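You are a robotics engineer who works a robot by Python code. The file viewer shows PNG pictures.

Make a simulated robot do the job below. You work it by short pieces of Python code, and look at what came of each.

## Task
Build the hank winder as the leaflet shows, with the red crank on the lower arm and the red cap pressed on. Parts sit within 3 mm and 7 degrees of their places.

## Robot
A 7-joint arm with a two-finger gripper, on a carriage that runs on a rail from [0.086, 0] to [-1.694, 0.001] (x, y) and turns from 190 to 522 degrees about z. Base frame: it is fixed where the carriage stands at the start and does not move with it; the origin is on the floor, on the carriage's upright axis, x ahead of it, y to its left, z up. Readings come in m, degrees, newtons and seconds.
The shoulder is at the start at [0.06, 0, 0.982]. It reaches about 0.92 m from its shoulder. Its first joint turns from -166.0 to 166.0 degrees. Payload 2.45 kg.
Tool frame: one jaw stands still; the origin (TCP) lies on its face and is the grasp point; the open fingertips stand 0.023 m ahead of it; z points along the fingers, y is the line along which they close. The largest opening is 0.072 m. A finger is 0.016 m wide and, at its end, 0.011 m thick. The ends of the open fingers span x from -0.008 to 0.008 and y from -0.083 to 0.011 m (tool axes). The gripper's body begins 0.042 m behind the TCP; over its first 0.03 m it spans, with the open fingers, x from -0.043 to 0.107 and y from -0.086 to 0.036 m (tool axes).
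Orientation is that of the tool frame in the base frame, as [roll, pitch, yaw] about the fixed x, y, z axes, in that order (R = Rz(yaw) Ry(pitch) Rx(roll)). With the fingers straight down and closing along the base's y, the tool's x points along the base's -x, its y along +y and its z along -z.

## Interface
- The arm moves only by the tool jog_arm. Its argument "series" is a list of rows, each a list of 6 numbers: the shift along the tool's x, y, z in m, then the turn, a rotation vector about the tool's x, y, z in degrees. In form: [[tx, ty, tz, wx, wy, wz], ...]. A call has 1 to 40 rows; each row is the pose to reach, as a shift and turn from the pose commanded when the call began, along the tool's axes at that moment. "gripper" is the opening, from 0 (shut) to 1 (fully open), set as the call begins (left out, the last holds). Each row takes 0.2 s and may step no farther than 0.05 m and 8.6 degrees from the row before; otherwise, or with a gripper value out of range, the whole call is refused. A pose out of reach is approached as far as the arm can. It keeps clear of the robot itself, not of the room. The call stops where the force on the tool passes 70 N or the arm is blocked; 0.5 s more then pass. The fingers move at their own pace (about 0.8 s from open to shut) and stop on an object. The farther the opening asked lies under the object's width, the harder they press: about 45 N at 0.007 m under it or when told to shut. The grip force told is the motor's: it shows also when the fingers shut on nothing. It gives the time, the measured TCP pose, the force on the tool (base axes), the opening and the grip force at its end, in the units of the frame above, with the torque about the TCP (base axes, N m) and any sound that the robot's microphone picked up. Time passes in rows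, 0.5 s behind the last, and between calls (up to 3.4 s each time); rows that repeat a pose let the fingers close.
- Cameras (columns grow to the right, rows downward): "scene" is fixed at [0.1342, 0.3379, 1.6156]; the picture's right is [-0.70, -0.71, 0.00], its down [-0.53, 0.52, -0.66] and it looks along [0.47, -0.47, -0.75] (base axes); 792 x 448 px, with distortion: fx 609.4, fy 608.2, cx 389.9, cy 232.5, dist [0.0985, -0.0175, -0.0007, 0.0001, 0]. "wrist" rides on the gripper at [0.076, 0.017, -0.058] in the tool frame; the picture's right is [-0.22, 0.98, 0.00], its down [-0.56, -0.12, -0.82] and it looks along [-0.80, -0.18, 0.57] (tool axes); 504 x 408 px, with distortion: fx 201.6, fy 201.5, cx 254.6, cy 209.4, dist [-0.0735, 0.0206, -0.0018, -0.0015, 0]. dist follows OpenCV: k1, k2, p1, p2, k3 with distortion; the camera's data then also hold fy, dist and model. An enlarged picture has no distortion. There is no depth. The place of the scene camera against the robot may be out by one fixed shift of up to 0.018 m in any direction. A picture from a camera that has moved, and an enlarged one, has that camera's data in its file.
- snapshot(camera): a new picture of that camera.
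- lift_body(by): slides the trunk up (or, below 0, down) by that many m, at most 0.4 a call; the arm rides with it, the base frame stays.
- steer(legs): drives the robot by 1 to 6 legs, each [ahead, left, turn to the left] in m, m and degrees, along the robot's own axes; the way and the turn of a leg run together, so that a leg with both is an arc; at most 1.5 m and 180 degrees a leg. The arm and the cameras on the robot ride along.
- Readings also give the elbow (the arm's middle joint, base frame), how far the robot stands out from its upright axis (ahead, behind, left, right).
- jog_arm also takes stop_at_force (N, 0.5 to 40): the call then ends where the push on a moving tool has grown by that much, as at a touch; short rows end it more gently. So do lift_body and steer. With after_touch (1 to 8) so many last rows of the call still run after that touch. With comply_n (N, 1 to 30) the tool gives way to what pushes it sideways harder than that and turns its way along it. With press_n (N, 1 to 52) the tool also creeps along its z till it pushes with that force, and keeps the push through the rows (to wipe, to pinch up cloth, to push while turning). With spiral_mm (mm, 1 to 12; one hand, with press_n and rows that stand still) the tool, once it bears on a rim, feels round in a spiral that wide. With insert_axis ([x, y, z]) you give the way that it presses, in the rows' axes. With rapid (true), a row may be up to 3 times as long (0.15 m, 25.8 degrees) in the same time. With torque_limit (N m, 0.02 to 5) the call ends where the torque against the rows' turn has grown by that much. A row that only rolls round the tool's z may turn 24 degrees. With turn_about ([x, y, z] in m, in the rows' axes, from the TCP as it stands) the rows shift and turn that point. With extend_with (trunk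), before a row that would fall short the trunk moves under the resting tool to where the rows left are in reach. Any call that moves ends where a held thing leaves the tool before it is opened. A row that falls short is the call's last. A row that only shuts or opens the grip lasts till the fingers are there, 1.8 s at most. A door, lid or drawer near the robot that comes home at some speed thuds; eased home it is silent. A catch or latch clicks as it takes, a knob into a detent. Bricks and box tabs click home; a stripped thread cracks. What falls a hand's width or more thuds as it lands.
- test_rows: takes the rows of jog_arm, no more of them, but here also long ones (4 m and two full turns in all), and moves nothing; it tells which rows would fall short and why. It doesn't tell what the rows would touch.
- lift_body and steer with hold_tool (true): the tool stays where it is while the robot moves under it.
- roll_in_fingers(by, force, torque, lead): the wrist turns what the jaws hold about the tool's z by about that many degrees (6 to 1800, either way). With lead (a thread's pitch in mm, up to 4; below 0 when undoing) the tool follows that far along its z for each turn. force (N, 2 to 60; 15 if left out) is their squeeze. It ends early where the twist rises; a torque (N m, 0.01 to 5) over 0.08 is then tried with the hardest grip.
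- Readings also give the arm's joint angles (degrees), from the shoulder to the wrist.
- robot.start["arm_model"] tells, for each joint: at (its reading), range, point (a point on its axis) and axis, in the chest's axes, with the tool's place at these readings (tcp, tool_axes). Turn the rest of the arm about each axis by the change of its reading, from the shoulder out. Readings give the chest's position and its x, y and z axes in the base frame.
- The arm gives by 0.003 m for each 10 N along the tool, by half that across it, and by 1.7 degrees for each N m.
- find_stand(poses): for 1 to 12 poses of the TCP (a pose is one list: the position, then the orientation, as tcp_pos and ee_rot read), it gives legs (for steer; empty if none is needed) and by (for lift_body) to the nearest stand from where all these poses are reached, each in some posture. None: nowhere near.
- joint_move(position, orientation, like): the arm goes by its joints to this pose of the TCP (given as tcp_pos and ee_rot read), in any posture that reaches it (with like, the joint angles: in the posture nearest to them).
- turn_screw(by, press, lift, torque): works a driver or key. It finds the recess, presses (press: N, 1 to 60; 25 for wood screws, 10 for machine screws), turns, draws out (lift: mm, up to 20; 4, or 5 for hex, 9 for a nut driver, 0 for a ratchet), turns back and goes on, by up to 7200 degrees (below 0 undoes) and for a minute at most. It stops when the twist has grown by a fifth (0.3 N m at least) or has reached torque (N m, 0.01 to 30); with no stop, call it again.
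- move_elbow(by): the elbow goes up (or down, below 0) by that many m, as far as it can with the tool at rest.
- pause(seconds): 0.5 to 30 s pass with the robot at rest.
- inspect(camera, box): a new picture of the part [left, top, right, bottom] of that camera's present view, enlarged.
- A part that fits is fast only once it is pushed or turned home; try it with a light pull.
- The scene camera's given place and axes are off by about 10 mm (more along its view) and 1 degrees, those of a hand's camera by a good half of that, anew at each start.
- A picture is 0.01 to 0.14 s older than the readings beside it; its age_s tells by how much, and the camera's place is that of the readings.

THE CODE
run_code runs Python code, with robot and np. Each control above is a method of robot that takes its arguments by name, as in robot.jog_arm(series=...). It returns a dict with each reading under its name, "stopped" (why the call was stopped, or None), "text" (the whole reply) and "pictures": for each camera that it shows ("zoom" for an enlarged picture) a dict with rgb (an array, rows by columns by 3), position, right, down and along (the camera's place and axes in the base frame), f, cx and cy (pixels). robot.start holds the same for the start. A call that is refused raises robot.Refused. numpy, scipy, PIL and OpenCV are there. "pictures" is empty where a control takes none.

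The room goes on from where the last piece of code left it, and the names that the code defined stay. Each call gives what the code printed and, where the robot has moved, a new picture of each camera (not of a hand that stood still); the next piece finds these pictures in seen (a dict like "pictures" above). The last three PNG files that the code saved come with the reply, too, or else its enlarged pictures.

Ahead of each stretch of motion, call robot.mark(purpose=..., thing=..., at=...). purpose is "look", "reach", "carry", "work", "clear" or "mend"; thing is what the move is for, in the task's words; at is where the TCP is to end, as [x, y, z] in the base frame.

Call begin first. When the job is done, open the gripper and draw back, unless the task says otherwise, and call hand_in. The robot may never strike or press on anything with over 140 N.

Request:
begin()

```text
The code runs in /workdir/runs/start0.
t: 0.0
tcp_pos: [0.3642, -0.4334, 1.1038]
ee_rot: [180.0, -0.1, -180.0]
force: [-0.1, 0.5, -0.4]
ft_torque: [0.03, 0.03, -0.02]
opening: 0.0719
grip_force: 0.1
joint angles: [71.8, 26.8, 25.9, 80.3, -38.3, 90.1, -72.1]
elbow: [0.1439, -0.1991, 1.327]
trunk travel left (down, up): [-0.465, 0.125]
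robot x, y, heading: [0.0014, 0.003, 0.1]
stands out: [0.423, 1.905, 0.221, 0.52]
chest position: [-0.001, 0.0001, 0.9817]
chest axes: [[1.0, 0.0, 0.0], [0.0, 1.0, 0.0], [0.0, 0.0, 1.0]]
at 0 s; pictures: scene, wrist
```

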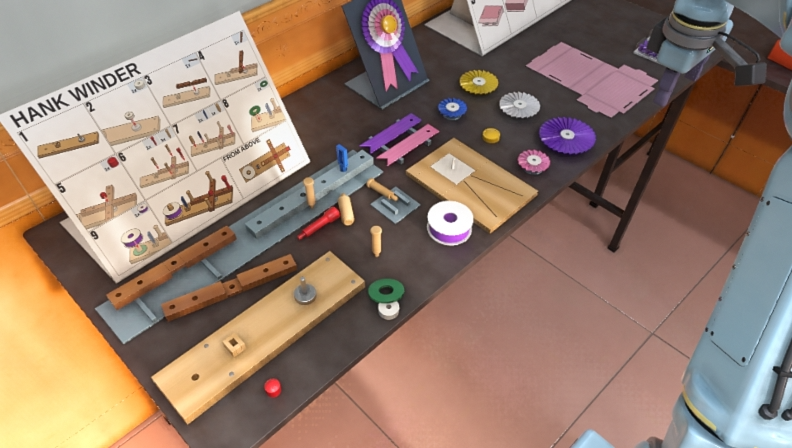

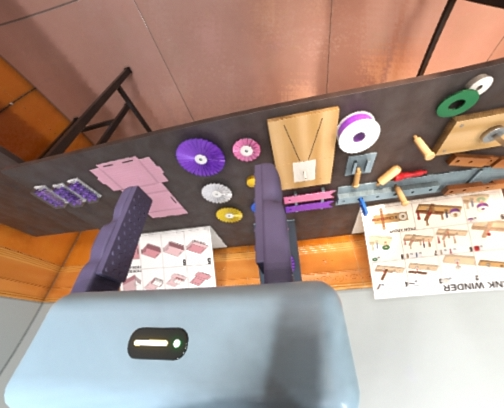

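```python
import cv2, json
from PIL import Image
print(robot.start.keys())
for k,v in robot.start.items():
    if k not in('pictures',): print(k, v if k!='text' else '')
def show(box,name,cam='scene'):
    r=robot.inspect(camera=cam,box=box)
    p=r['pictures']['zoom']
    Image.fromarray(p['rgb']).save(name)
    return p
p=show([0,0,320,290],'a.png')
print({k:(v if k!='rgb' else v.shape) for k,v in p.items()})
p=show([0,60,160,200],'b.png')
p=show([140,10,300,150],'c.png')
```

```text
dict_keys(['stopped', 'text', 't', 'tcp_pos', 'ee_rot', 'force', 'ft_torque', 'opening', 'grip_force', 'joint angles', 'elbow', 'trunk travel left (down, up)', 'robot x, y, heading', 'stands out', 'chest position', 'chest axes', 'pictures', 'arm_model'])
stopped None
text 
t 0.0
tcp_pos [0.3642, -0.4334, 1.1038]
ee_rot [180.0, -0.1, -180.0]
force [-0.1, 0.5, -0.4]
ft_torque [0.03, 0.03, -0.02]
opening 0.0719
grip_force 0.1
joint angles [71.8, 26.8, 25.9, 80.3, -38.3, 90.1, -72.1]
elbow [0.1439, -0.1991, 1.327]
trunk travel left (down, up) [-0.465, 0.125]
robot x, y, heading [0.0014, 0.003, 0.1]
stands out [0.423, 1.905, 0.221, 0.52]
chest position [-0.001, 0.0001, 0.9817]
chest axes [[1.0, 0.0, 0.0], [0.0, 1.0, 0.0], [0.0, 0.0, 1.0]]
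arm_model {'at': [71.82, 26.79, 25.86, 80.26, -38.32, 90.1, -72.07], 'range': [[-164.0, 164.0], [-84.0, 118.0], [-147.0, 147.0], [2.0, 147.0], [-164.0, 164.0], [-164.0, 164.0], [-172.0, 172.0]], 'point': [[0.06, 0.0, -0.1684], [0.06, 0.0, 0.0], [0.0771, -0.0521, 0.1087], [0.1425, -0.1978, 0.3468], [0.214, -0.2815, 0.3573], [0.3637, -0.4337, 0.3025], [0.3637, -0.4337, 0.2325]], 'axis': [[0.0, 0.0, -1.0], [0.9501, 0.3119, 0.0], [0.1406, -0.4282, 0.8927], [0.7335, 0.6506, 0.1966], [0.6792, -0.6905, -0.2488], [0.824, 0.2663, -0.5001], [0.0001, 0.0, -1.0]], 'slides': [False, False, False, False, False, False, False], 'tcp': [0.3637, -0.4337, 0.1209], 'tool_axes': [[-1.0, 0.0003, -0.0001], [0.0003, 1.0, 0.0], [0.0001, 0.0, -1.0]]}
{'position': array([0.1342, 0.3379, 1.6156]), 'right': array([-0.7018, -0.7124,  0.    ]), 'down': array([-0.5327,  0.5247, -0.664 ]), 'along': array([ 0.473 , -0.466 , -0.7477]), 'f': 949.8, 'cx': 636.8, 'cy': 357.3, 'age_s': 0.109, 'rgb': (447, 792, 3)}
at 0 s; pictures: a.png, b.png, c.png
```

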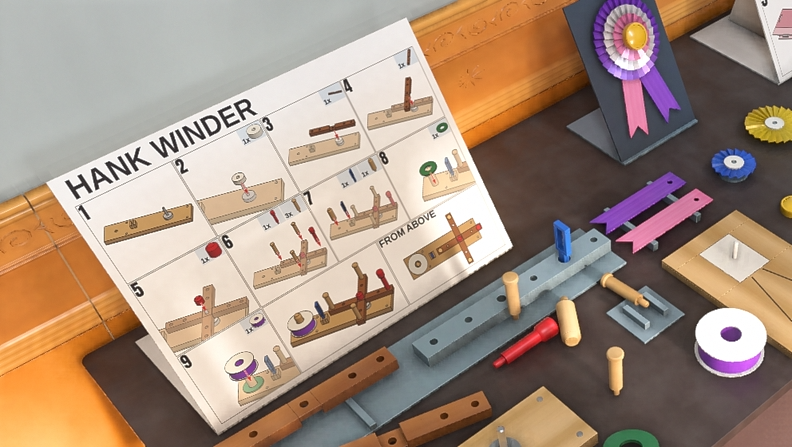

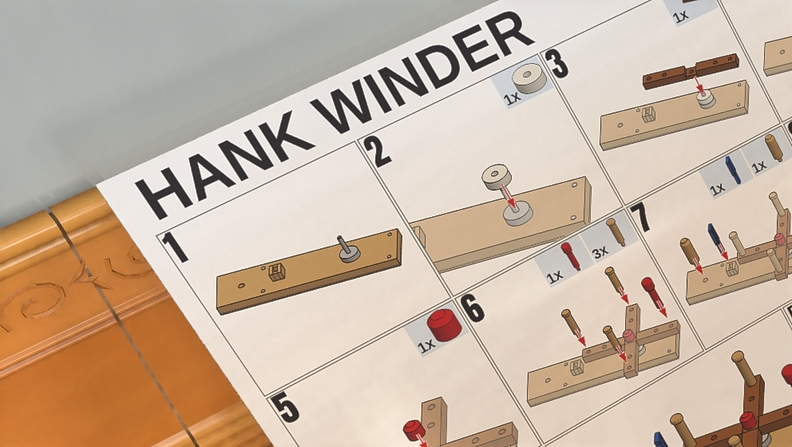

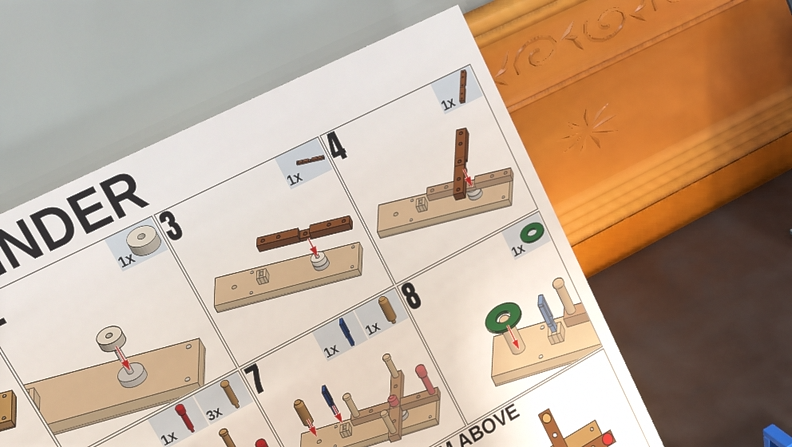

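```python
p=show([150,150,282,225],'a.png')
p=show([120,110,252,185],'b.png')
p=show([190,120,322,195],'c.png')
```

```text
at 0 s; pictures: a.png, b.png, c.png
```

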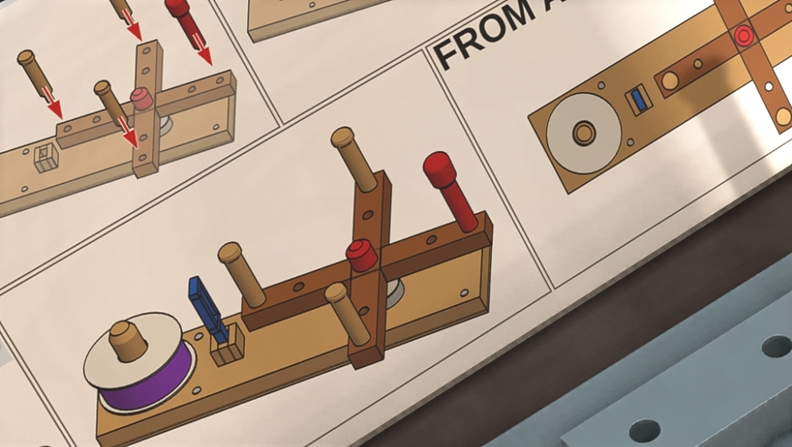

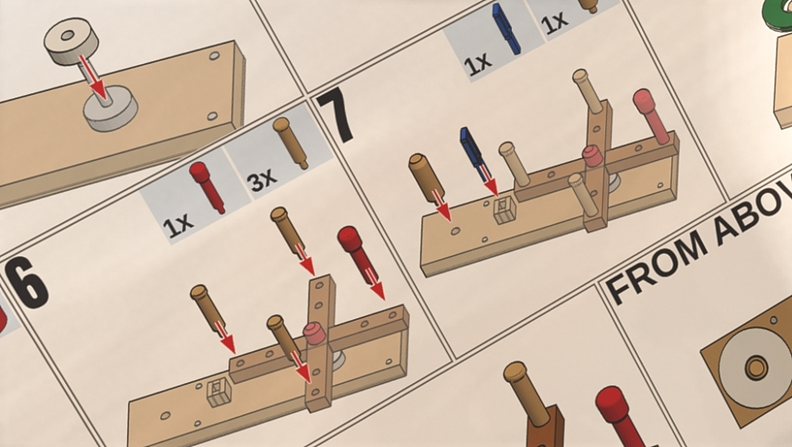

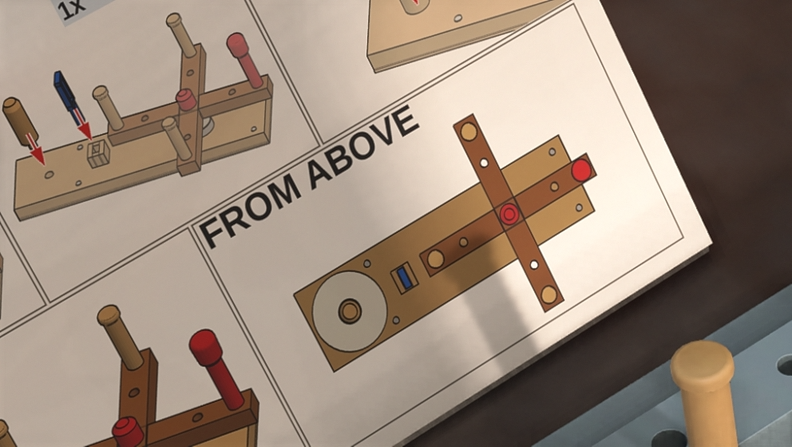

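```python
p=show([50,150,182,225],'a.png')
p=show([80,200,212,275],'b.png')
p=show([200,80,332,155],'c.png')
```

```text
at 0 s; pictures: a.png, b.png, c.png
```

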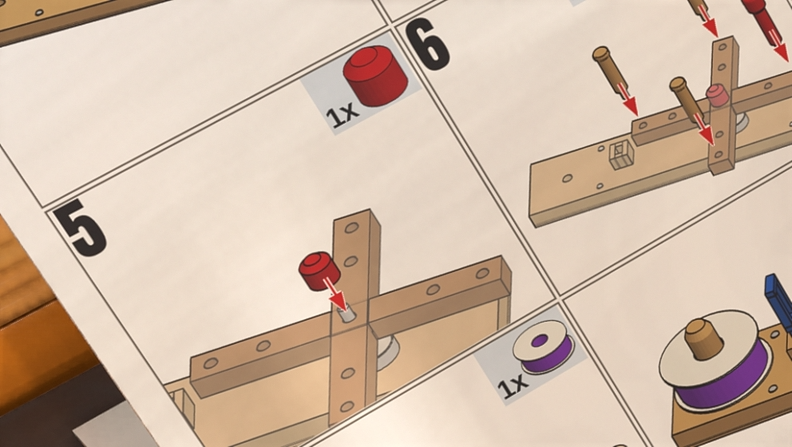

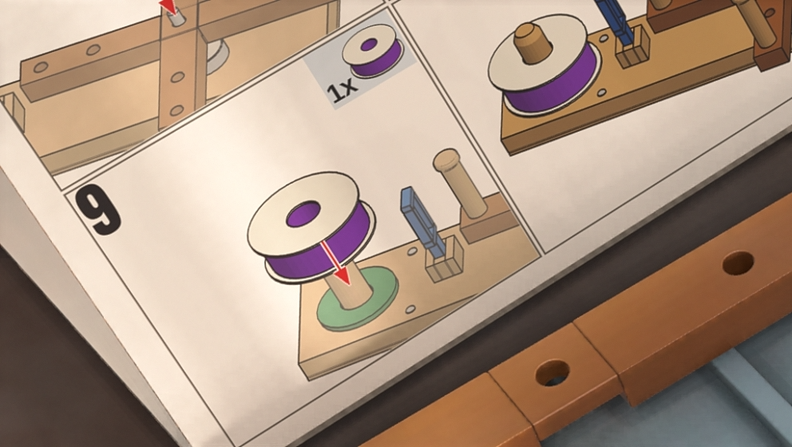

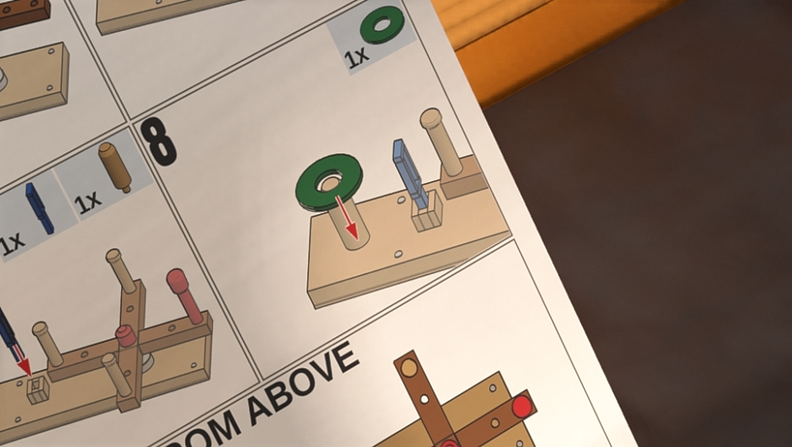

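```python
p=show([90,210,330,345],'a.png')
p=show([140,240,420,430],'b.png')
p=show([270,130,490,265],'c.png')
```

```text
at 0 s; pictures: a.png, b.png, c.png
```

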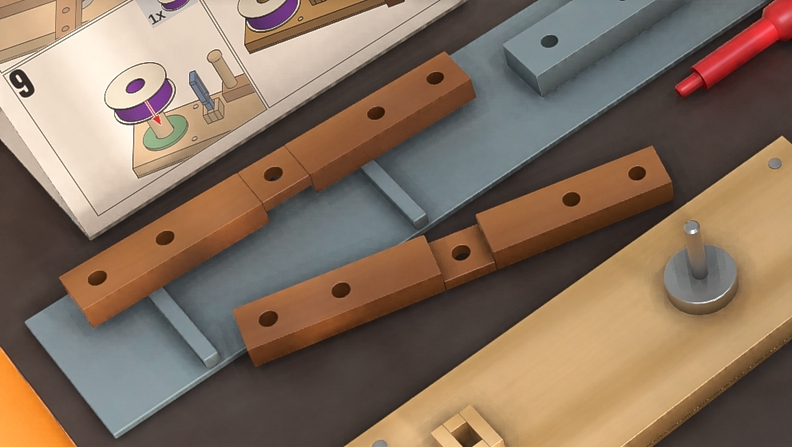

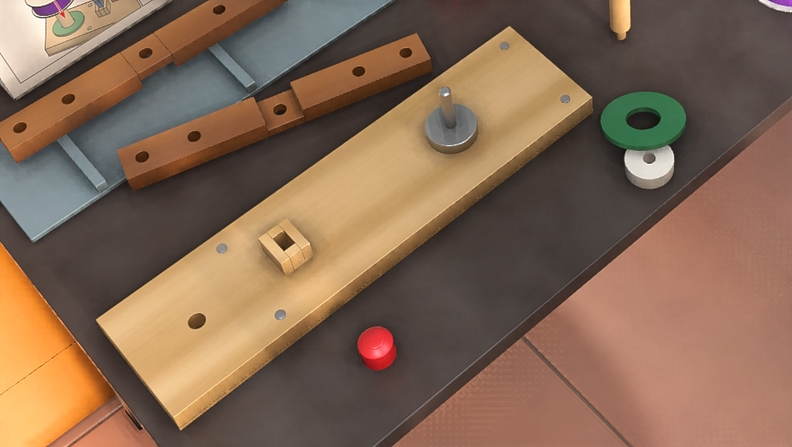

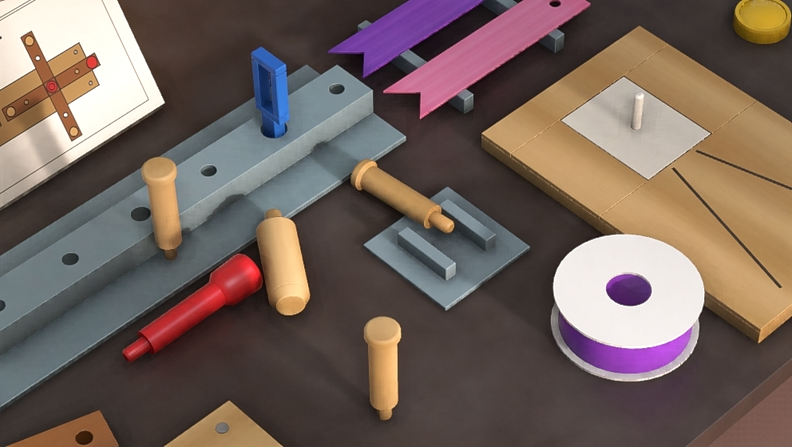

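```python
p=show([280,165,412,240],'a.png')
p=show([320,195,452,270],'b.png')
p=show([320,255,452,330],'c.png')
```

```text
at 0 s; pictures: a.png, b.png, c.png
```

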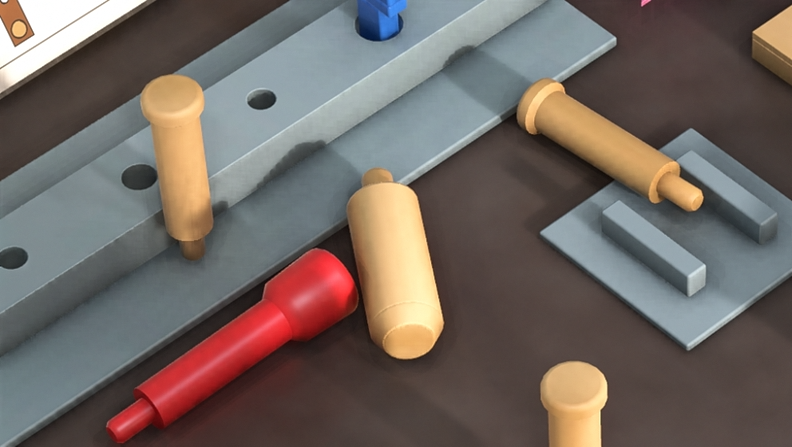

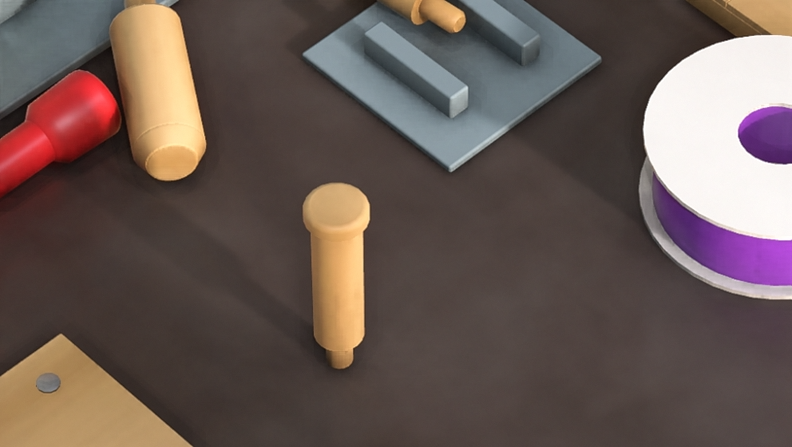

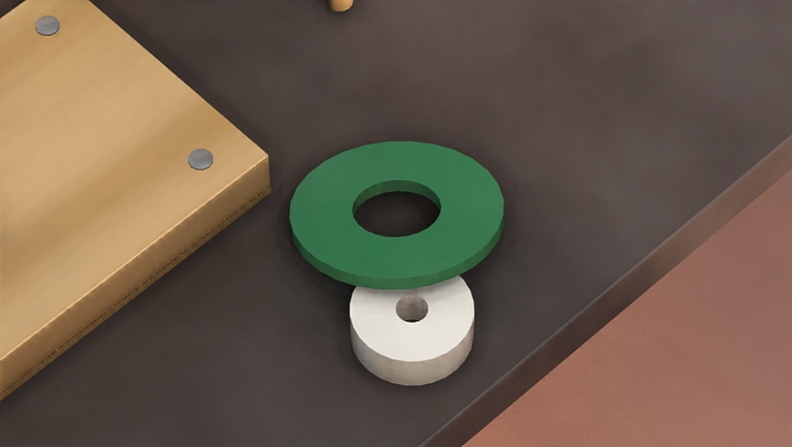

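```python
p=show([324,60,504,220],'a.png','wrist')
print({k:(v if k!='rgb' else v.shape) for k,v in p.items()})
p=show([340,130,440,220],'b.png','wrist')
p=show([410,60,504,170],'c.png','wrist')
for c in ('scene','wrist'):
    print({k:(v if k!='rgb' else v.shape) for k,v in robot.start['pictures'][c].items()})
```

```text
{'position': array([ 0.2877, -0.4182,  1.1608]), 'right': array([ 2.187e-01,  9.758e-01, -4.000e-04]), 'down': array([ 0.5596, -0.125 ,  0.8193]), 'along': array([ 0.7994, -0.1795, -0.5734]), 'f': 482.0, 'cx': -153.1, 'cy': 379.4, 'age_s': 0.106, 'rgb': (408, 504, 3)}
{'position': array([0.1342, 0.3379, 1.6156]), 'right': array([-0.7018, -0.7124,  0.    ]), 'down': array([-0.5327,  0.5247, -0.664 ]), 'along': array([ 0.473 , -0.466 , -0.7477]), 'f': 609.4, 'cx': 389.9, 'cy': 232.5, 'fy': 608.2, 'dist': array([ 0.0985, -0.0175, -0.0007,  0.0001,  0.    ]), 'model': 'radial', 'age_s': 0.109, 'rgb': (448, 792, 3)}
{'position': array([ 0.2877, -0.4182,  1.1608]), 'right': array([ 2.187e-01,  9.758e-01, -4.000e-04]), 'down': array([ 0.5596, -0.125 ,  0.8193]), 'along': array([ 0.7994, -0.1795, -0.5734]), 'f': 201.6, 'cx': 254.6, 'cy': 209.4, 'fy': 201.5, 'dist': array([-0.0735,  0.0206, -0.0018, -0.0015,  0.    ]), 'model': 'radial', 'age_s': 0.106, 'rgb': (408, 504, 3)}
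at 0 s; pictures: a.png, b.png, c.png
```

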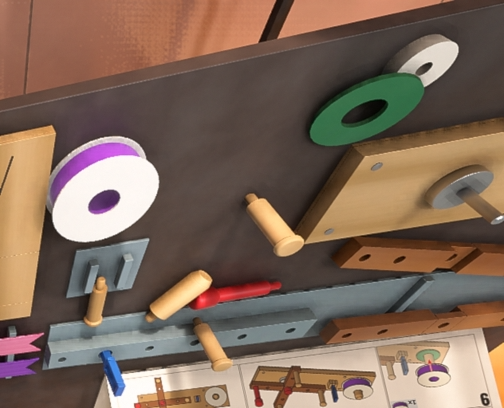

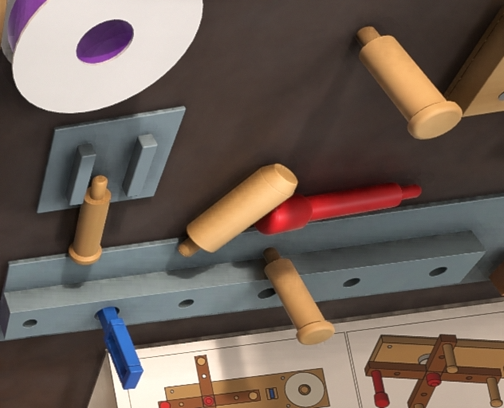

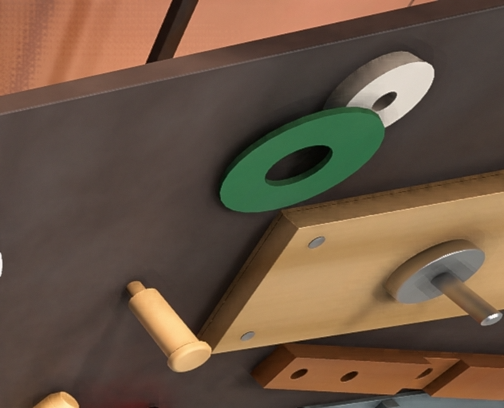

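```python
from scipy.spatial.transform import Rotation as Rot
from scipy.optimize import least_squares
import time,pickle
np.set_printoptions(precision=4,suppress=True,linewidth=160)
def Rrpy(r): return Rot.from_euler('xyz',r,degrees=True).as_matrix()
def rpy(R): return Rot.from_matrix(R).as_euler('xyz',degrees=True)
def camR(p):
    M=np.array([p['right'],p['down'],p['along']]).T
    u,s,vt=np.linalg.svd(M); return u@vt
for box in ([0,0,84,68],[100,100,184,168],[420,340,504,408],[200,150,326,252]):
    p=robot.inspect(camera='wrist',box=box)['pictures']['zoom']; print(box,p['f'],p['cx'],p['cy'],p['rgb'].shape,p['along'])
for box in ([0,0,132,74],[300,200,432,274]):
    t=time.time();r=robot.inspect(camera='scene',box=box);p=r['pictures']['zoom']; print(box,p['f'],p['cx'],p['cy'],p['rgb'].shape,time.time()-t)
print(r['text']); print(r.keys())
```

```text
[0, 0, 84, 68] 1125.9 1504.4 1237.5 (408, 504, 3) [ 0.7994 -0.1795 -0.5734]
[100, 100, 184, 168] 1120.7 900.1 638.4 (408, 504, 3) [ 0.7994 -0.1795 -0.5734]
[420, 340, 504, 408] 1103.5 -967.3 -767.4 (408, 504, 3) [ 0.7994 -0.1795 -0.5734]
[200, 150, 326, 252] 794.6 217.4 237.5 (408, 504, 3) [ 0.7994 -0.1795 -0.5734]
[0, 0, 132, 74] 3695.2 2292.2 1371.7 (447, 792, 3) 1.7954025268554688
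[300, 200, 432, 274] 3661.6 539.0 196.2 (447, 792, 3) 1.9732921123504639
6.01 times; it has an f, cx and cy of its own
dict_keys(['stopped', 'text', '6.01 times; it has an f, cx and cy of its own', 'pictures'])
at 0 s; pictures: 023_zoom.png, 024_zoom.png, 025_zoom.png
```

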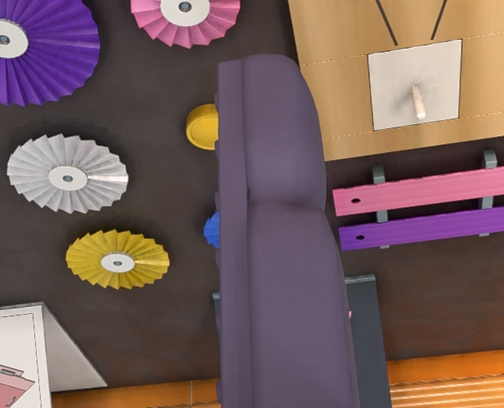

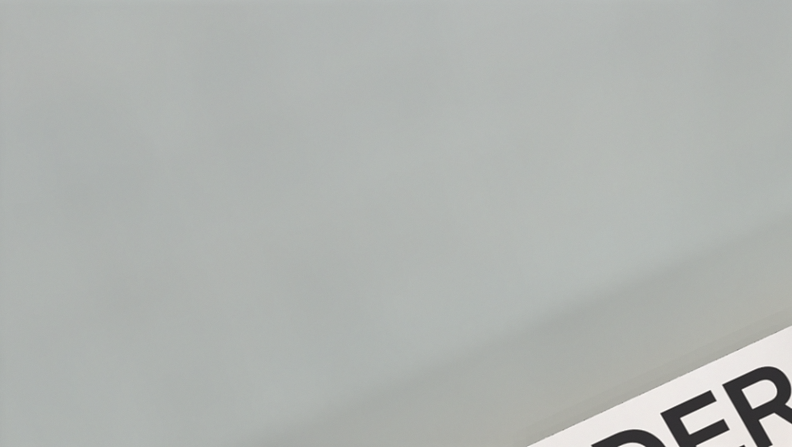

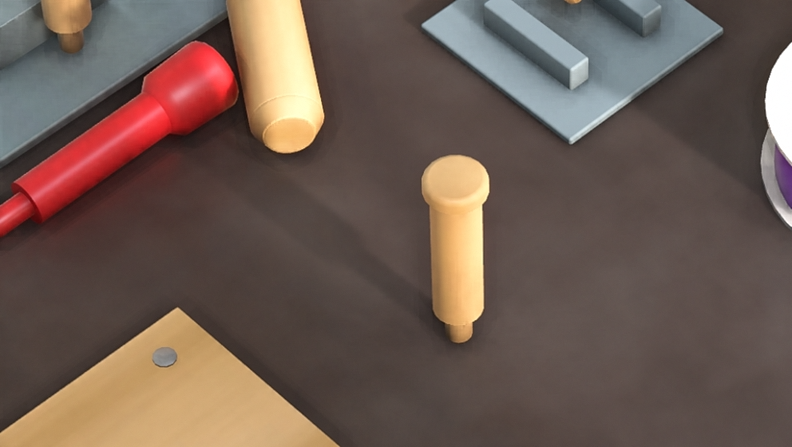

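```python
BASE={c:{k:v for k,v in robot.start['pictures'][c].items() if k!='rgb'} for c in('scene','wrist')}
def undist(cam,uv):
    b=BASE[cam];K=np.array([[b['f'],0,b['cx']],[0,b['fy'],b['cy']],[0,0,1]])
    return cv2.undistortPointsIter(np.array(uv,float).reshape(-1,1,2),K,b['dist'],None,None,(3,100,1e-9)).reshape(-1,2)
MOS={}
STATE={'r':robot.start}
def mosaic(name,cam,box,zoom=6):
    W,H=(792,448) if cam=='scene' else (504,408)
    tw,th=W/zoom,H/zoom
    F=BASE[cam]['f']*zoom
    l,t,r_,b=box
    nx=max(1,int(np.ceil((r_-l-tw)/(tw*0.9)))+1); ny=max(1,int(np.ceil((b-t-th)/(th*0.9)))+1)
    tiles=[]
    for y in np.linspace(t,max(t,b-th),ny):
        for x in np.linspace(l,max(l,r_-tw),nx):
            x=min(x,W-tw);y=min(y,H-th)
            p=robot.inspect(camera=cam,box=[int(round(x)),int(round(y)),int(round(x+tw)),int(round(y+th))])['pictures']['zoom']
            tiles.append(p)
    xs=[];ys=[]
    for p in tiles:
        h,w=p['rgb'].shape[:2]
        xs+=[(0-p['cx'])/p['f'],(w-1-p['cx'])/p['f']];ys+=[(0-p['cy'])/p['f'],(h-1-p['cy'])/p['f']]
    cx=-min(xs)*F;cy=-min(ys)*F;w=int((max(xs)-min(xs))*F)+1;h=int((max(ys)-min(ys))*F)+1
    acc=np.zeros((h,w,3),np.float32);wt=np.zeros((h,w),np.float32)
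    for p in tiles:
        s=F/p['f'];M=np.array([[s,0,cx-s*p['cx']],[0,s,cy-s*p['cy']]])
        hh,ww=p['rgb'].shape[:2]
        m=np.minimum.outer(np.minimum(np.arange(hh),hh-1-np.arange(hh)),np.minimum(np.arange(ww),ww-1-np.arange(ww))).astype(np.float32)**2
        mm=cv2.warpAffine(m,M,(w,h));im=cv2.warpAffine(p['rgb'].astype(np.float32),M,(w,h),flags=cv2.INTER_CUBIC,borderMode=cv2.BORDER_REPLICATE)
        acc+=im*mm[...,None];wt+=mm
    img=np.clip(acc/np.maximum(wt,1e-6)[...,None],0,255).astype(np.uint8)
    p=tiles[0];st=STATE['r']
    m=dict(name=name,cam=cam,rgb=img,f=F,cx=cx,cy=cy,pos=np.array(p['position']),R=camR(p),tcp=np.array(st['tcp_pos']),Rt=Rrpy(st['ee_rot']),q=st.get('joint angles'),opening=st.get('opening'))
    MOS[name]=m
    pickle.dump(m,open('mos_%s.pkl'%name,'wb'))
    print(name,len(tiles),'tiles',img.shape)
    return m
def crop(m,box=None,name='a.png',scale=None,grid=True,pts=None,lines=None,flip=False,gamma=1.0):
    if isinstance(m,str): m=MOS[m]
    H,W=m['rgb'].shape[:2]
    if box is None: box=[0,0,W,H]
    l,t,r_,b=[int(round(v)) for v in box]
    if scale is None: scale=min(1100/(r_-l),900/(b-t))
    M=np.array([[scale,0,-l*scale],[0,scale,-t*scale]])
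    src=m['rgb'] if scale>=0.8 else cv2.GaussianBlur(m['rgb'],(0,0),0.4/scale)
    im=cv2.warpAffine(src,M,(int((r_-l)*scale),int((b-t)*scale)),flags=cv2.INTER_CUBIC)
    if gamma!=1: im=(255*(im/255.)**gamma).astype(np.uint8)
    if grid:
        step=[s for s in(10,20,50,100,200,500) if s*scale>=70][0]
        for x in range((l//step+1)*step,r_,step):
            X=int(round((x-l)*scale));cv2.putText(im,str(x),(X+2,12),0,0.4,(0,255,255),1,16)
            for y in range((t//step+1)*step,b,step):
                Y=int(round((y-t)*scale));cv2.drawMarker(im,(X,Y),(0,255,255),0,5,1)
        for y in range((t//step+1)*step,b,step):
            Y=int(round((y-t)*scale));cv2.putText(im,str(y),(2,Y-2),0,0.4,(0,255,255),1,16)
    f=lambda q:(int(round((q[0]-l)*scale*16)),int(round((q[1]-t)*scale*16)))
    if pts is not None:
        for q in pts:
            if abs(q[0])<1e5 and abs(q[1])<1e5: cv2.circle(im,f(q),32,(0,255,0),1,16,4)
    if lines is not None:
        for L in lines:
            L=np.array(L)
            if np.abs(L).max()<2e4: cv2.polylines(im,[np.array([f(q) for q in L],np.int32)],False,(0,255,0),1,16,4)
    if flip: im=im[::-1,::-1]
    Image.fromarray(im).save(name)
S0=mosaic('S0','scene',[80,110,560,440])
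W0=mosaic('W0','wrist',[250,50,504,230])
crop(S0,name='a.png');crop(W0,name='b.png')
```

```text
S0 20 tiles (1968, 2851, 3)
W0 12 tiles (1172, 1650, 3)
at 0 s; pictures: a.png, b.png
```

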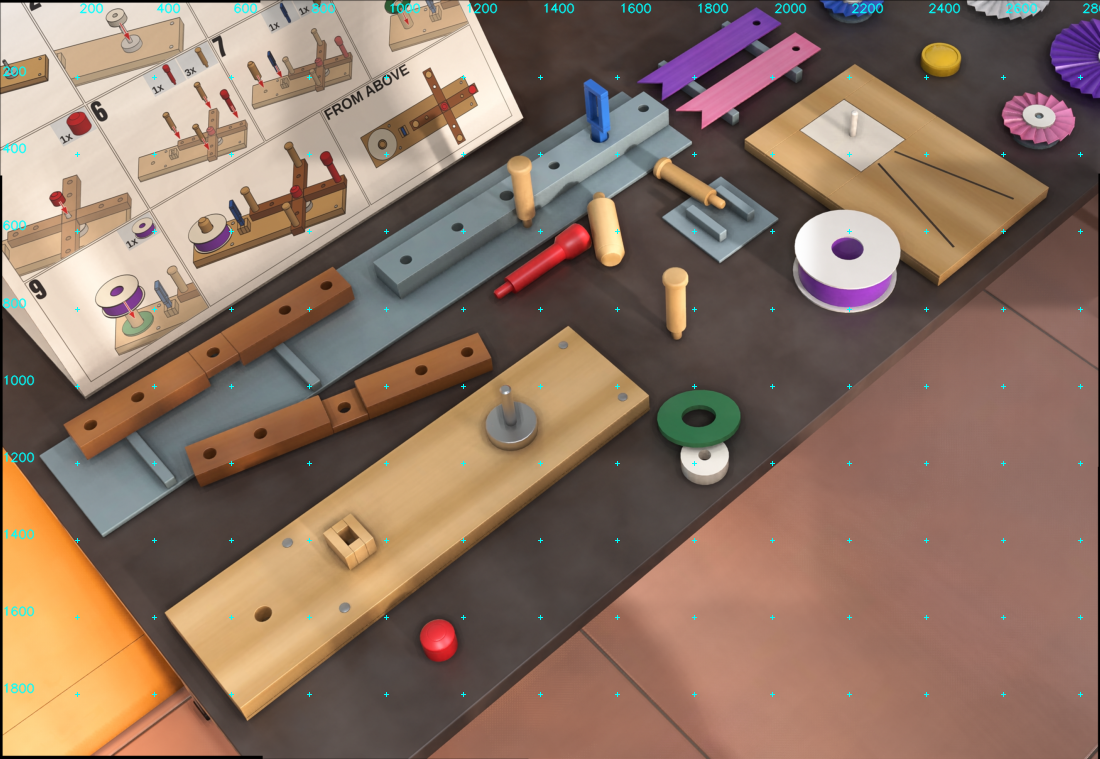

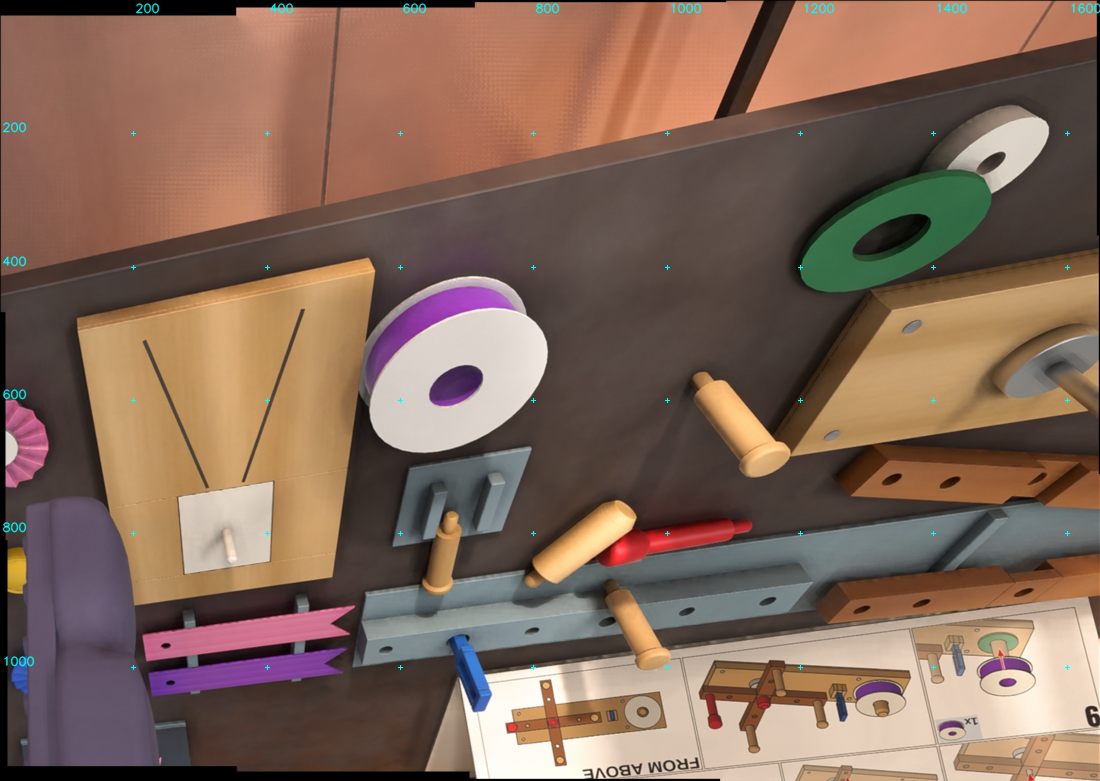

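```python
def cam_of(m):
    return m.get('cpos',m['pos']),m.get('cR',m['R'])
def ray(m,uv):
    if isinstance(m,str): m=MOS[m]
    c,R=cam_of(m);d=R@np.array([(uv[0]-m['cx'])/m['f'],(uv[1]-m['cy'])/m['f'],1]);return c,d/np.linalg.norm(d)
def proj(m,P):
    if isinstance(m,str): m=MOS[m]
    c,R=cam_of(m);q=(np.array(P)-c)@R
    return np.stack([q[...,0]/q[...,2]*m['f']+m['cx'],q[...,1]/q[...,2]*m['f']+m['cy']],-1)
def onz(m,uv,z):
    c,d=ray(m,uv);return c+d*(z-c[2])/d[2]
def tri(obs):
    A=np.zeros((3,3));b=np.zeros(3);rs=[ray(m,uv) for m,uv in obs]
    for c,d in rs:
        M=np.eye(3)-np.outer(d,d);A+=M;b+=M@c
    P=np.linalg.solve(A,b)
    return P,[round(1000*np.linalg.norm(np.cross(P-c,d)),2) for c,d in rs]
s=2851/1100;w=1.5
pairs={'screwA':((563,345),(832,435)),'screwB':((622,397),(912,326)),'rack0':((643,109),(386,649)),'rack2':((554,166),(532,630)),'rack4':((457,227),(687,611)),'rack5':((406,260),(767,601)),
'low_o':((467,352),(892,479)),'low_i':((421,370),(950,482)),'up_o':((326,286),(862,609)),'up_i':((285,310),(921,603)),'up_c':((213,352),(1024,591)),
'spool':((847,248),(456,385)),'spacer':((705,455),(991,163)),'peg1top':((675,275),(766,460)),'peg2top':((519,163),(653,659)),'cr1':((721,261),(531,447)),'cr2':((663,217),(502,530)),'pink':((796,48),(166,646)),'purp':((757,23),(170,682)),'washer':((699,416),(892,237))}
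for k,(a,b) in pairs.items():
    print(k,*tri([(S0,np.array(a)*s),(W0,np.array(b)*w)]))
```

```text
screwA [ 0.6722 -0.0473  0.7979] [np.float64(8.92), np.float64(8.92)]
screwB [ 0.6061 -0.0468  0.7979] [np.float64(8.69), np.float64(8.69)]
rack0 [ 0.82   -0.2631  0.8016] [np.float64(9.45), np.float64(9.45)]
rack2 [ 0.8195 -0.163   0.8015] [np.float64(9.56), np.float64(9.56)]
rack4 [ 0.82   -0.0629  0.8016] [np.float64(9.59), np.float64(9.59)]
rack5 [ 0.8203 -0.0132  0.801 ] [np.float64(9.3), np.float64(9.3)]
low_o [0.718  0.0071 0.7962] [np.float64(9.03), np.float64(9.03)]
low_i [0.728  0.0417 0.7965] [np.float64(9.12), np.float64(9.12)]
up_o [0.8361 0.0487 0.8068] [np.float64(9.42), np.float64(9.42)]
up_i [0.8376 0.0842 0.8067] [np.float64(9.39), np.float64(9.39)]
up_c [0.8397 0.1442 0.8064] [np.float64(9.96), np.float64(9.96)]
spool [ 0.5831 -0.2621  0.81  ] [np.float64(8.86), np.float64(8.86)]
spacer [ 0.5315 -0.0577  0.7925] [np.float64(8.11), np.float64(8.11)]
peg1top [ 0.6296 -0.1226  0.8499] [np.float64(9.31), np.float64(9.31)]
peg2top [ 0.7965 -0.1133  0.8529] [np.float64(9.99), np.float64(9.99)]
cr1 [ 0.6586 -0.1993  0.7838] [np.float64(9.21), np.float64(9.21)]
cr2 [ 0.7265 -0.1992  0.784 ] [np.float64(9.13), np.float64(9.13)]
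pink [ 0.7901 -0.4234  0.7942] [np.float64(9.43), np.float64(9.43)]
purp [ 0.8406 -0.4244  0.7933] [np.float64(9.82), np.float64(9.82)]
washer [ 0.5585 -0.0781  0.7919] [np.float64(8.43), np.float64(8.43)]
at 0 s; pictures: none, as the robot has not moved
```

```python
W0f=mosaic('W0f','wrist',[60,150,310,310])
def toolpts(m,P): return m['tcp']+np.array(P)@m['Rt'].T
def boxlines(x0,x1,y0,y1,z0,z1):
    c=lambda *a:np.array(a,float)
    L=[[c(x0,y0,z),c(x1,y0,z),c(x1,y1,z),c(x0,y1,z),c(x0,y0,z)] for z in(z0,z1)]
    L+=[[c(x,y,z0),c(x,y,z1)] for x in(x0,x1) for y in(y0,y1)]
    return [np.array(l) for l in L]
L=boxlines(-.008,.008,0,.011,0,.023)+boxlines(-.008,.008,-.083,-.072,0,.023)
crop(W0f,name='a.png',lines=[proj(W0f,toolpts(W0f,l)) for l in L],gamma=0.7)
crop(W0f,[0,100,700,800],name='b.png',gamma=0.6)
print((W0f['pos']-W0f['tcp'])@W0f['Rt'], W0f['Rt'].T@W0f['R'])
```

```text
W0f 12 tiles (1033, 1585, 3)
[ 0.0766  0.0152 -0.0569] [[-0.2187 -0.5582 -0.8004]
 [ 0.9758 -0.125  -0.1794]
 [ 0.0001 -0.8203  0.572 ]]
at 0 s; pictures: a.png, b.png
```

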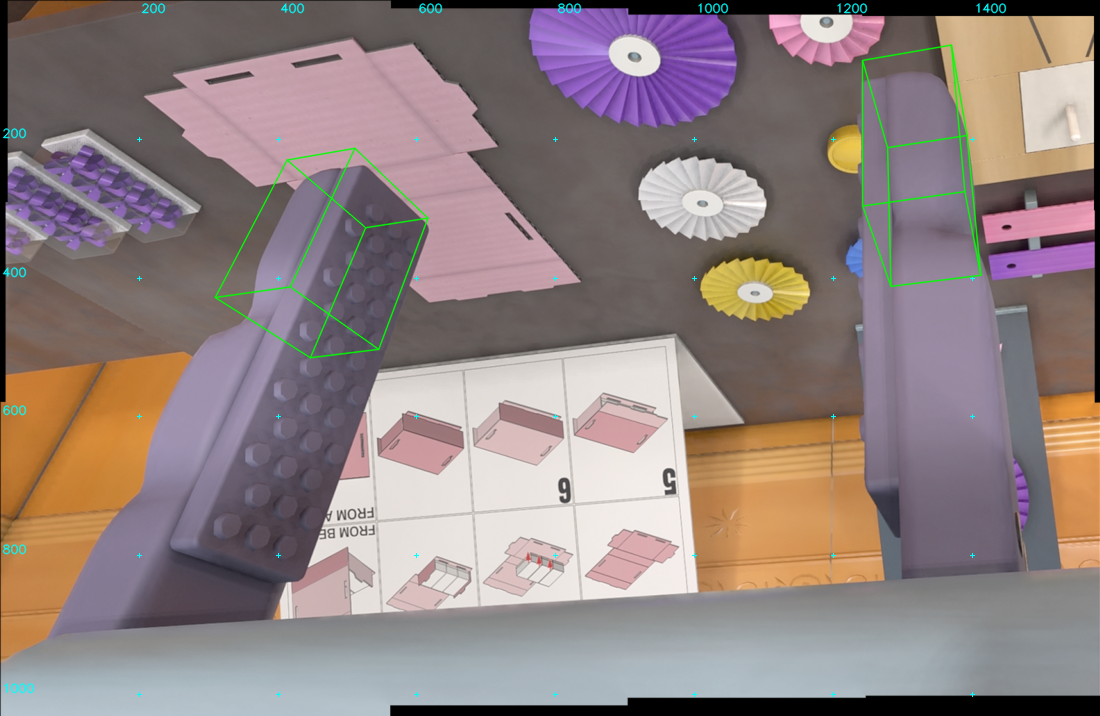

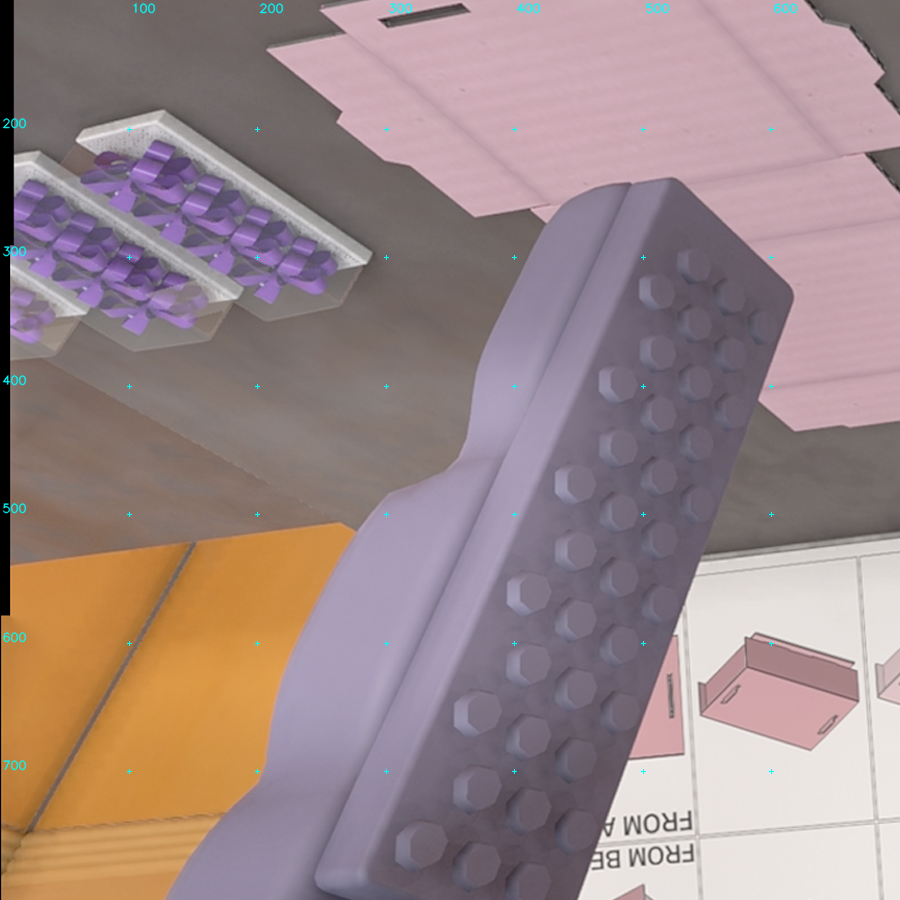

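```python
AM=robot.start['arm_model']
Q0=np.array(AM['at']);QR=np.array(AM['range']);PT=np.array(AM['point']);AX=np.array(AM['axis']);AX/=np.linalg.norm(AX,axis=1)[:,None]
T0p=np.array(AM['tcp']);T0R=Rot.from_matrix(np.array(AM['tool_axes']).T).as_matrix()
def fk(q,chest=np.array([0,0,0.982]),full=False):
    R=np.eye(3);t=np.zeros(3);pts=[]
    for i in range(7):
        pts.append(R@PT[i]+t+chest)
        Ri=Rot.from_rotvec(AX[i]*np.radians(q[i]-Q0[i])).as_matrix()
        t=t+R@(PT[i]-Ri@PT[i]);R=R@Ri
    if full: return R@T0p+t+chest,R@T0R,np.array(pts)
    return R@T0p+t+chest,R@T0R
def Rdown(yaw):  # yaw 0: tool x=-X, y=+Y, z=-Z
    return Rot.from_euler('z',yaw,degrees=True).as_matrix()@np.diag([-1.,1,-1])
def pose6(p,R): return list(map(float,p))+list(map(float,rpy(R)))
P=[pose6([0.53,-0.058,0.805],Rdown(-37)),pose6([0.84,0.17,0.82],Rdown(90)),pose6([0.84,0.17,0.90],Rdown(90)),pose6([0.82,-0.213,0.86],Rdown(0)),pose6([0.82,-0.213,0.93],Rdown(0)),pose6([0.64,0.235,0.9],Rdown(0))]
r=robot.find_stand(poses=P);print(r['text'])
P=[pose6([0.84,0.17,0.82],Rdown(-90)),pose6([0.84,0.17,0.90],Rdown(-90))]
r=robot.find_stand(poses=P);print(r['text'])
print(np.linalg.norm(PT[3]-PT[1]),np.linalg.norm(PT[5]-PT[3]))
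for q4 in(2,10,20,40):
    q=Q0.copy();q[3]=q4;print(q4,np.linalg.norm(fk(q,full=True)[2][5]-[0.06,0,0.982]))
for k,uv,z in(('pivot',(511,423),0.808),('socket',(349,536),0.815),('sph',(263,614),0.798),('cap',(438,634),0.8),('lowc',(344,407),0.79),('edge1',(415,755),0.78),('edge2',(1097,175),0.78)):
    print(k,onz(S0,np.array(uv)*2851/1100,z+0.005))
print(onz(S0,np.array((563,345))*2851/1100,0.803))
```

```text
legs: None
by: None
legs: None
by: None
0.4076779734054809 0.32640579038981526
2 0.7312580625063838
10 0.733959673124569
20 0.7323700993057359
40 0.7127329453917828
pivot [0.6448 0.0274 0.813 ]
socket [0.6441 0.1627 0.82  ]
sph [0.6458 0.2313 0.803 ]
cap [0.5553 0.1608 0.805 ]
lowc [0.7518 0.0973 0.795 ]
edge1 [0.511  0.2156 0.785 ]
edge2 [ 0.5153 -0.4998  0.785 ]
[ 0.6793 -0.0491  0.803 ]
at 0 s; pictures: scene, wrist
```

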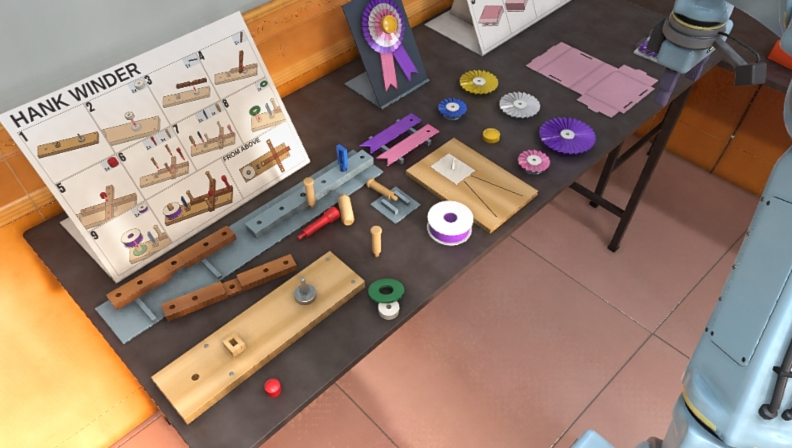

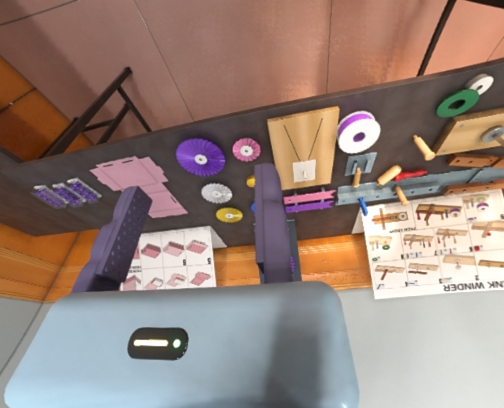

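```python
for p,yaw in (([0.53,-0.058,0.805],-37),([0.75,0.1,0.81],90),([0.75,0.1,0.81],-90),([0.8,-0.11,0.85],0),([0.82,-0.213,0.86],0),([0.82,-0.213,0.93],0),([0.84,0.11,0.82],90),([0.84,0.11,0.82],-90),([0.84,0.17,0.82],90),([0.84,0.17,0.82],-90),([0.64,0.235,0.9],0)):
    r=robot.find_stand(poses=[pose6(p,Rdown(yaw))]);print(p,yaw,r['text'].replace('\n',' '))
```

```text
[0.53, -0.058, 0.805] -37 legs: [] by: 0.0
[0.75, 0.1, 0.81] 90 legs: [[0.0829, 0.0, 0.0]] by: 0.0
[0.75, 0.1, 0.81] -90 legs: [[0.0829, 0.0, 0.0]] by: 0.0
[0.8, -0.11, 0.85] 0 legs: [[0.0829, 0.0, 0.0]] by: 0.0
[0.82, -0.213, 0.86] 0 legs: None by: None
[0.82, -0.213, 0.93] 0 legs: None by: None
[0.84, 0.11, 0.82] 90 legs: None by: None
[0.84, 0.11, 0.82] -90 legs: None by: None
[0.84, 0.17, 0.82] 90 legs: None by: None
[0.84, 0.17, 0.82] -90 legs: None by: None
[0.64, 0.235, 0.9] 0 legs: [[0.0829, 0.0, 0.0]] by: 0.0
at 0 s; pictures: scene, wrist
```

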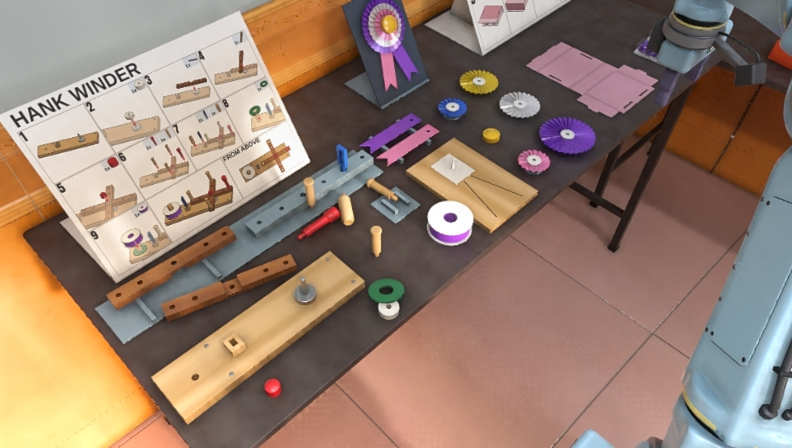

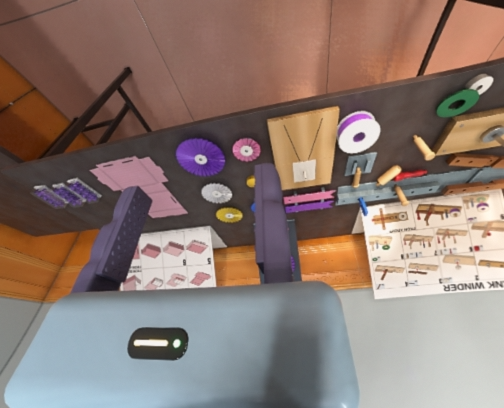

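```python
CMD={'p':np.array([0.3637,-0.4337,1.1029]),'R':Rdown(0)}
def rowof(p,R,p0=None,R0=None):
    p0=CMD['p'] if p0 is None else p0;R0=CMD['R'] if R0 is None else R0
    return [float(v) for v in np.r_[R0.T@(np.array(p)-p0),Rot.from_matrix(R0.T@R).as_rotvec(degrees=True)]]
def Rax(ax,deg): 
    ax=np.array(ax,float);return Rot.from_rotvec(ax/np.linalg.norm(ax)*np.radians(deg)).as_matrix()
X_,Y_,Z_=np.eye(3)
for p,yaw,lean in (([0.82,-0.213,0.86],0,0),([0.82,-0.213,0.90],0,0),([0.82,-0.213,0.9],0,10),([0.84,0.11,0.82],90,0),([0.84,0.11,0.82],-90,0),([0.84,0.144,0.82],-90,0),([0.84,0.17,0.82],-90,0),([0.84,0.144,0.82],90,0)):
    R=Rax(Y_,-lean)@Rdown(yaw)
    r=robot.test_rows(series=[rowof([0.5,-0.1,0.95],Rdown(0)),rowof(np.array(p)-[0.083,0,0],R)]);print(p,yaw,lean,r['text'].replace('\n',' '))
```

```text
[0.82, -0.213, 0.86] 0 0 every row is in reach
[0.82, -0.213, 0.9] 0 0 every row is in reach
[0.82, -0.213, 0.9] 0 10 every row is in reach
[0.84, 0.11, 0.82] 90 0 every row is in reach
[0.84, 0.11, 0.82] -90 0 every row is in reach
[0.84, 0.144, 0.82] -90 0 every row is in reach
[0.84, 0.17, 0.82] -90 0 every row is in reach
[0.84, 0.144, 0.82] 90 0 every row is in reach
at 0 s; pictures: scene, wrist
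```

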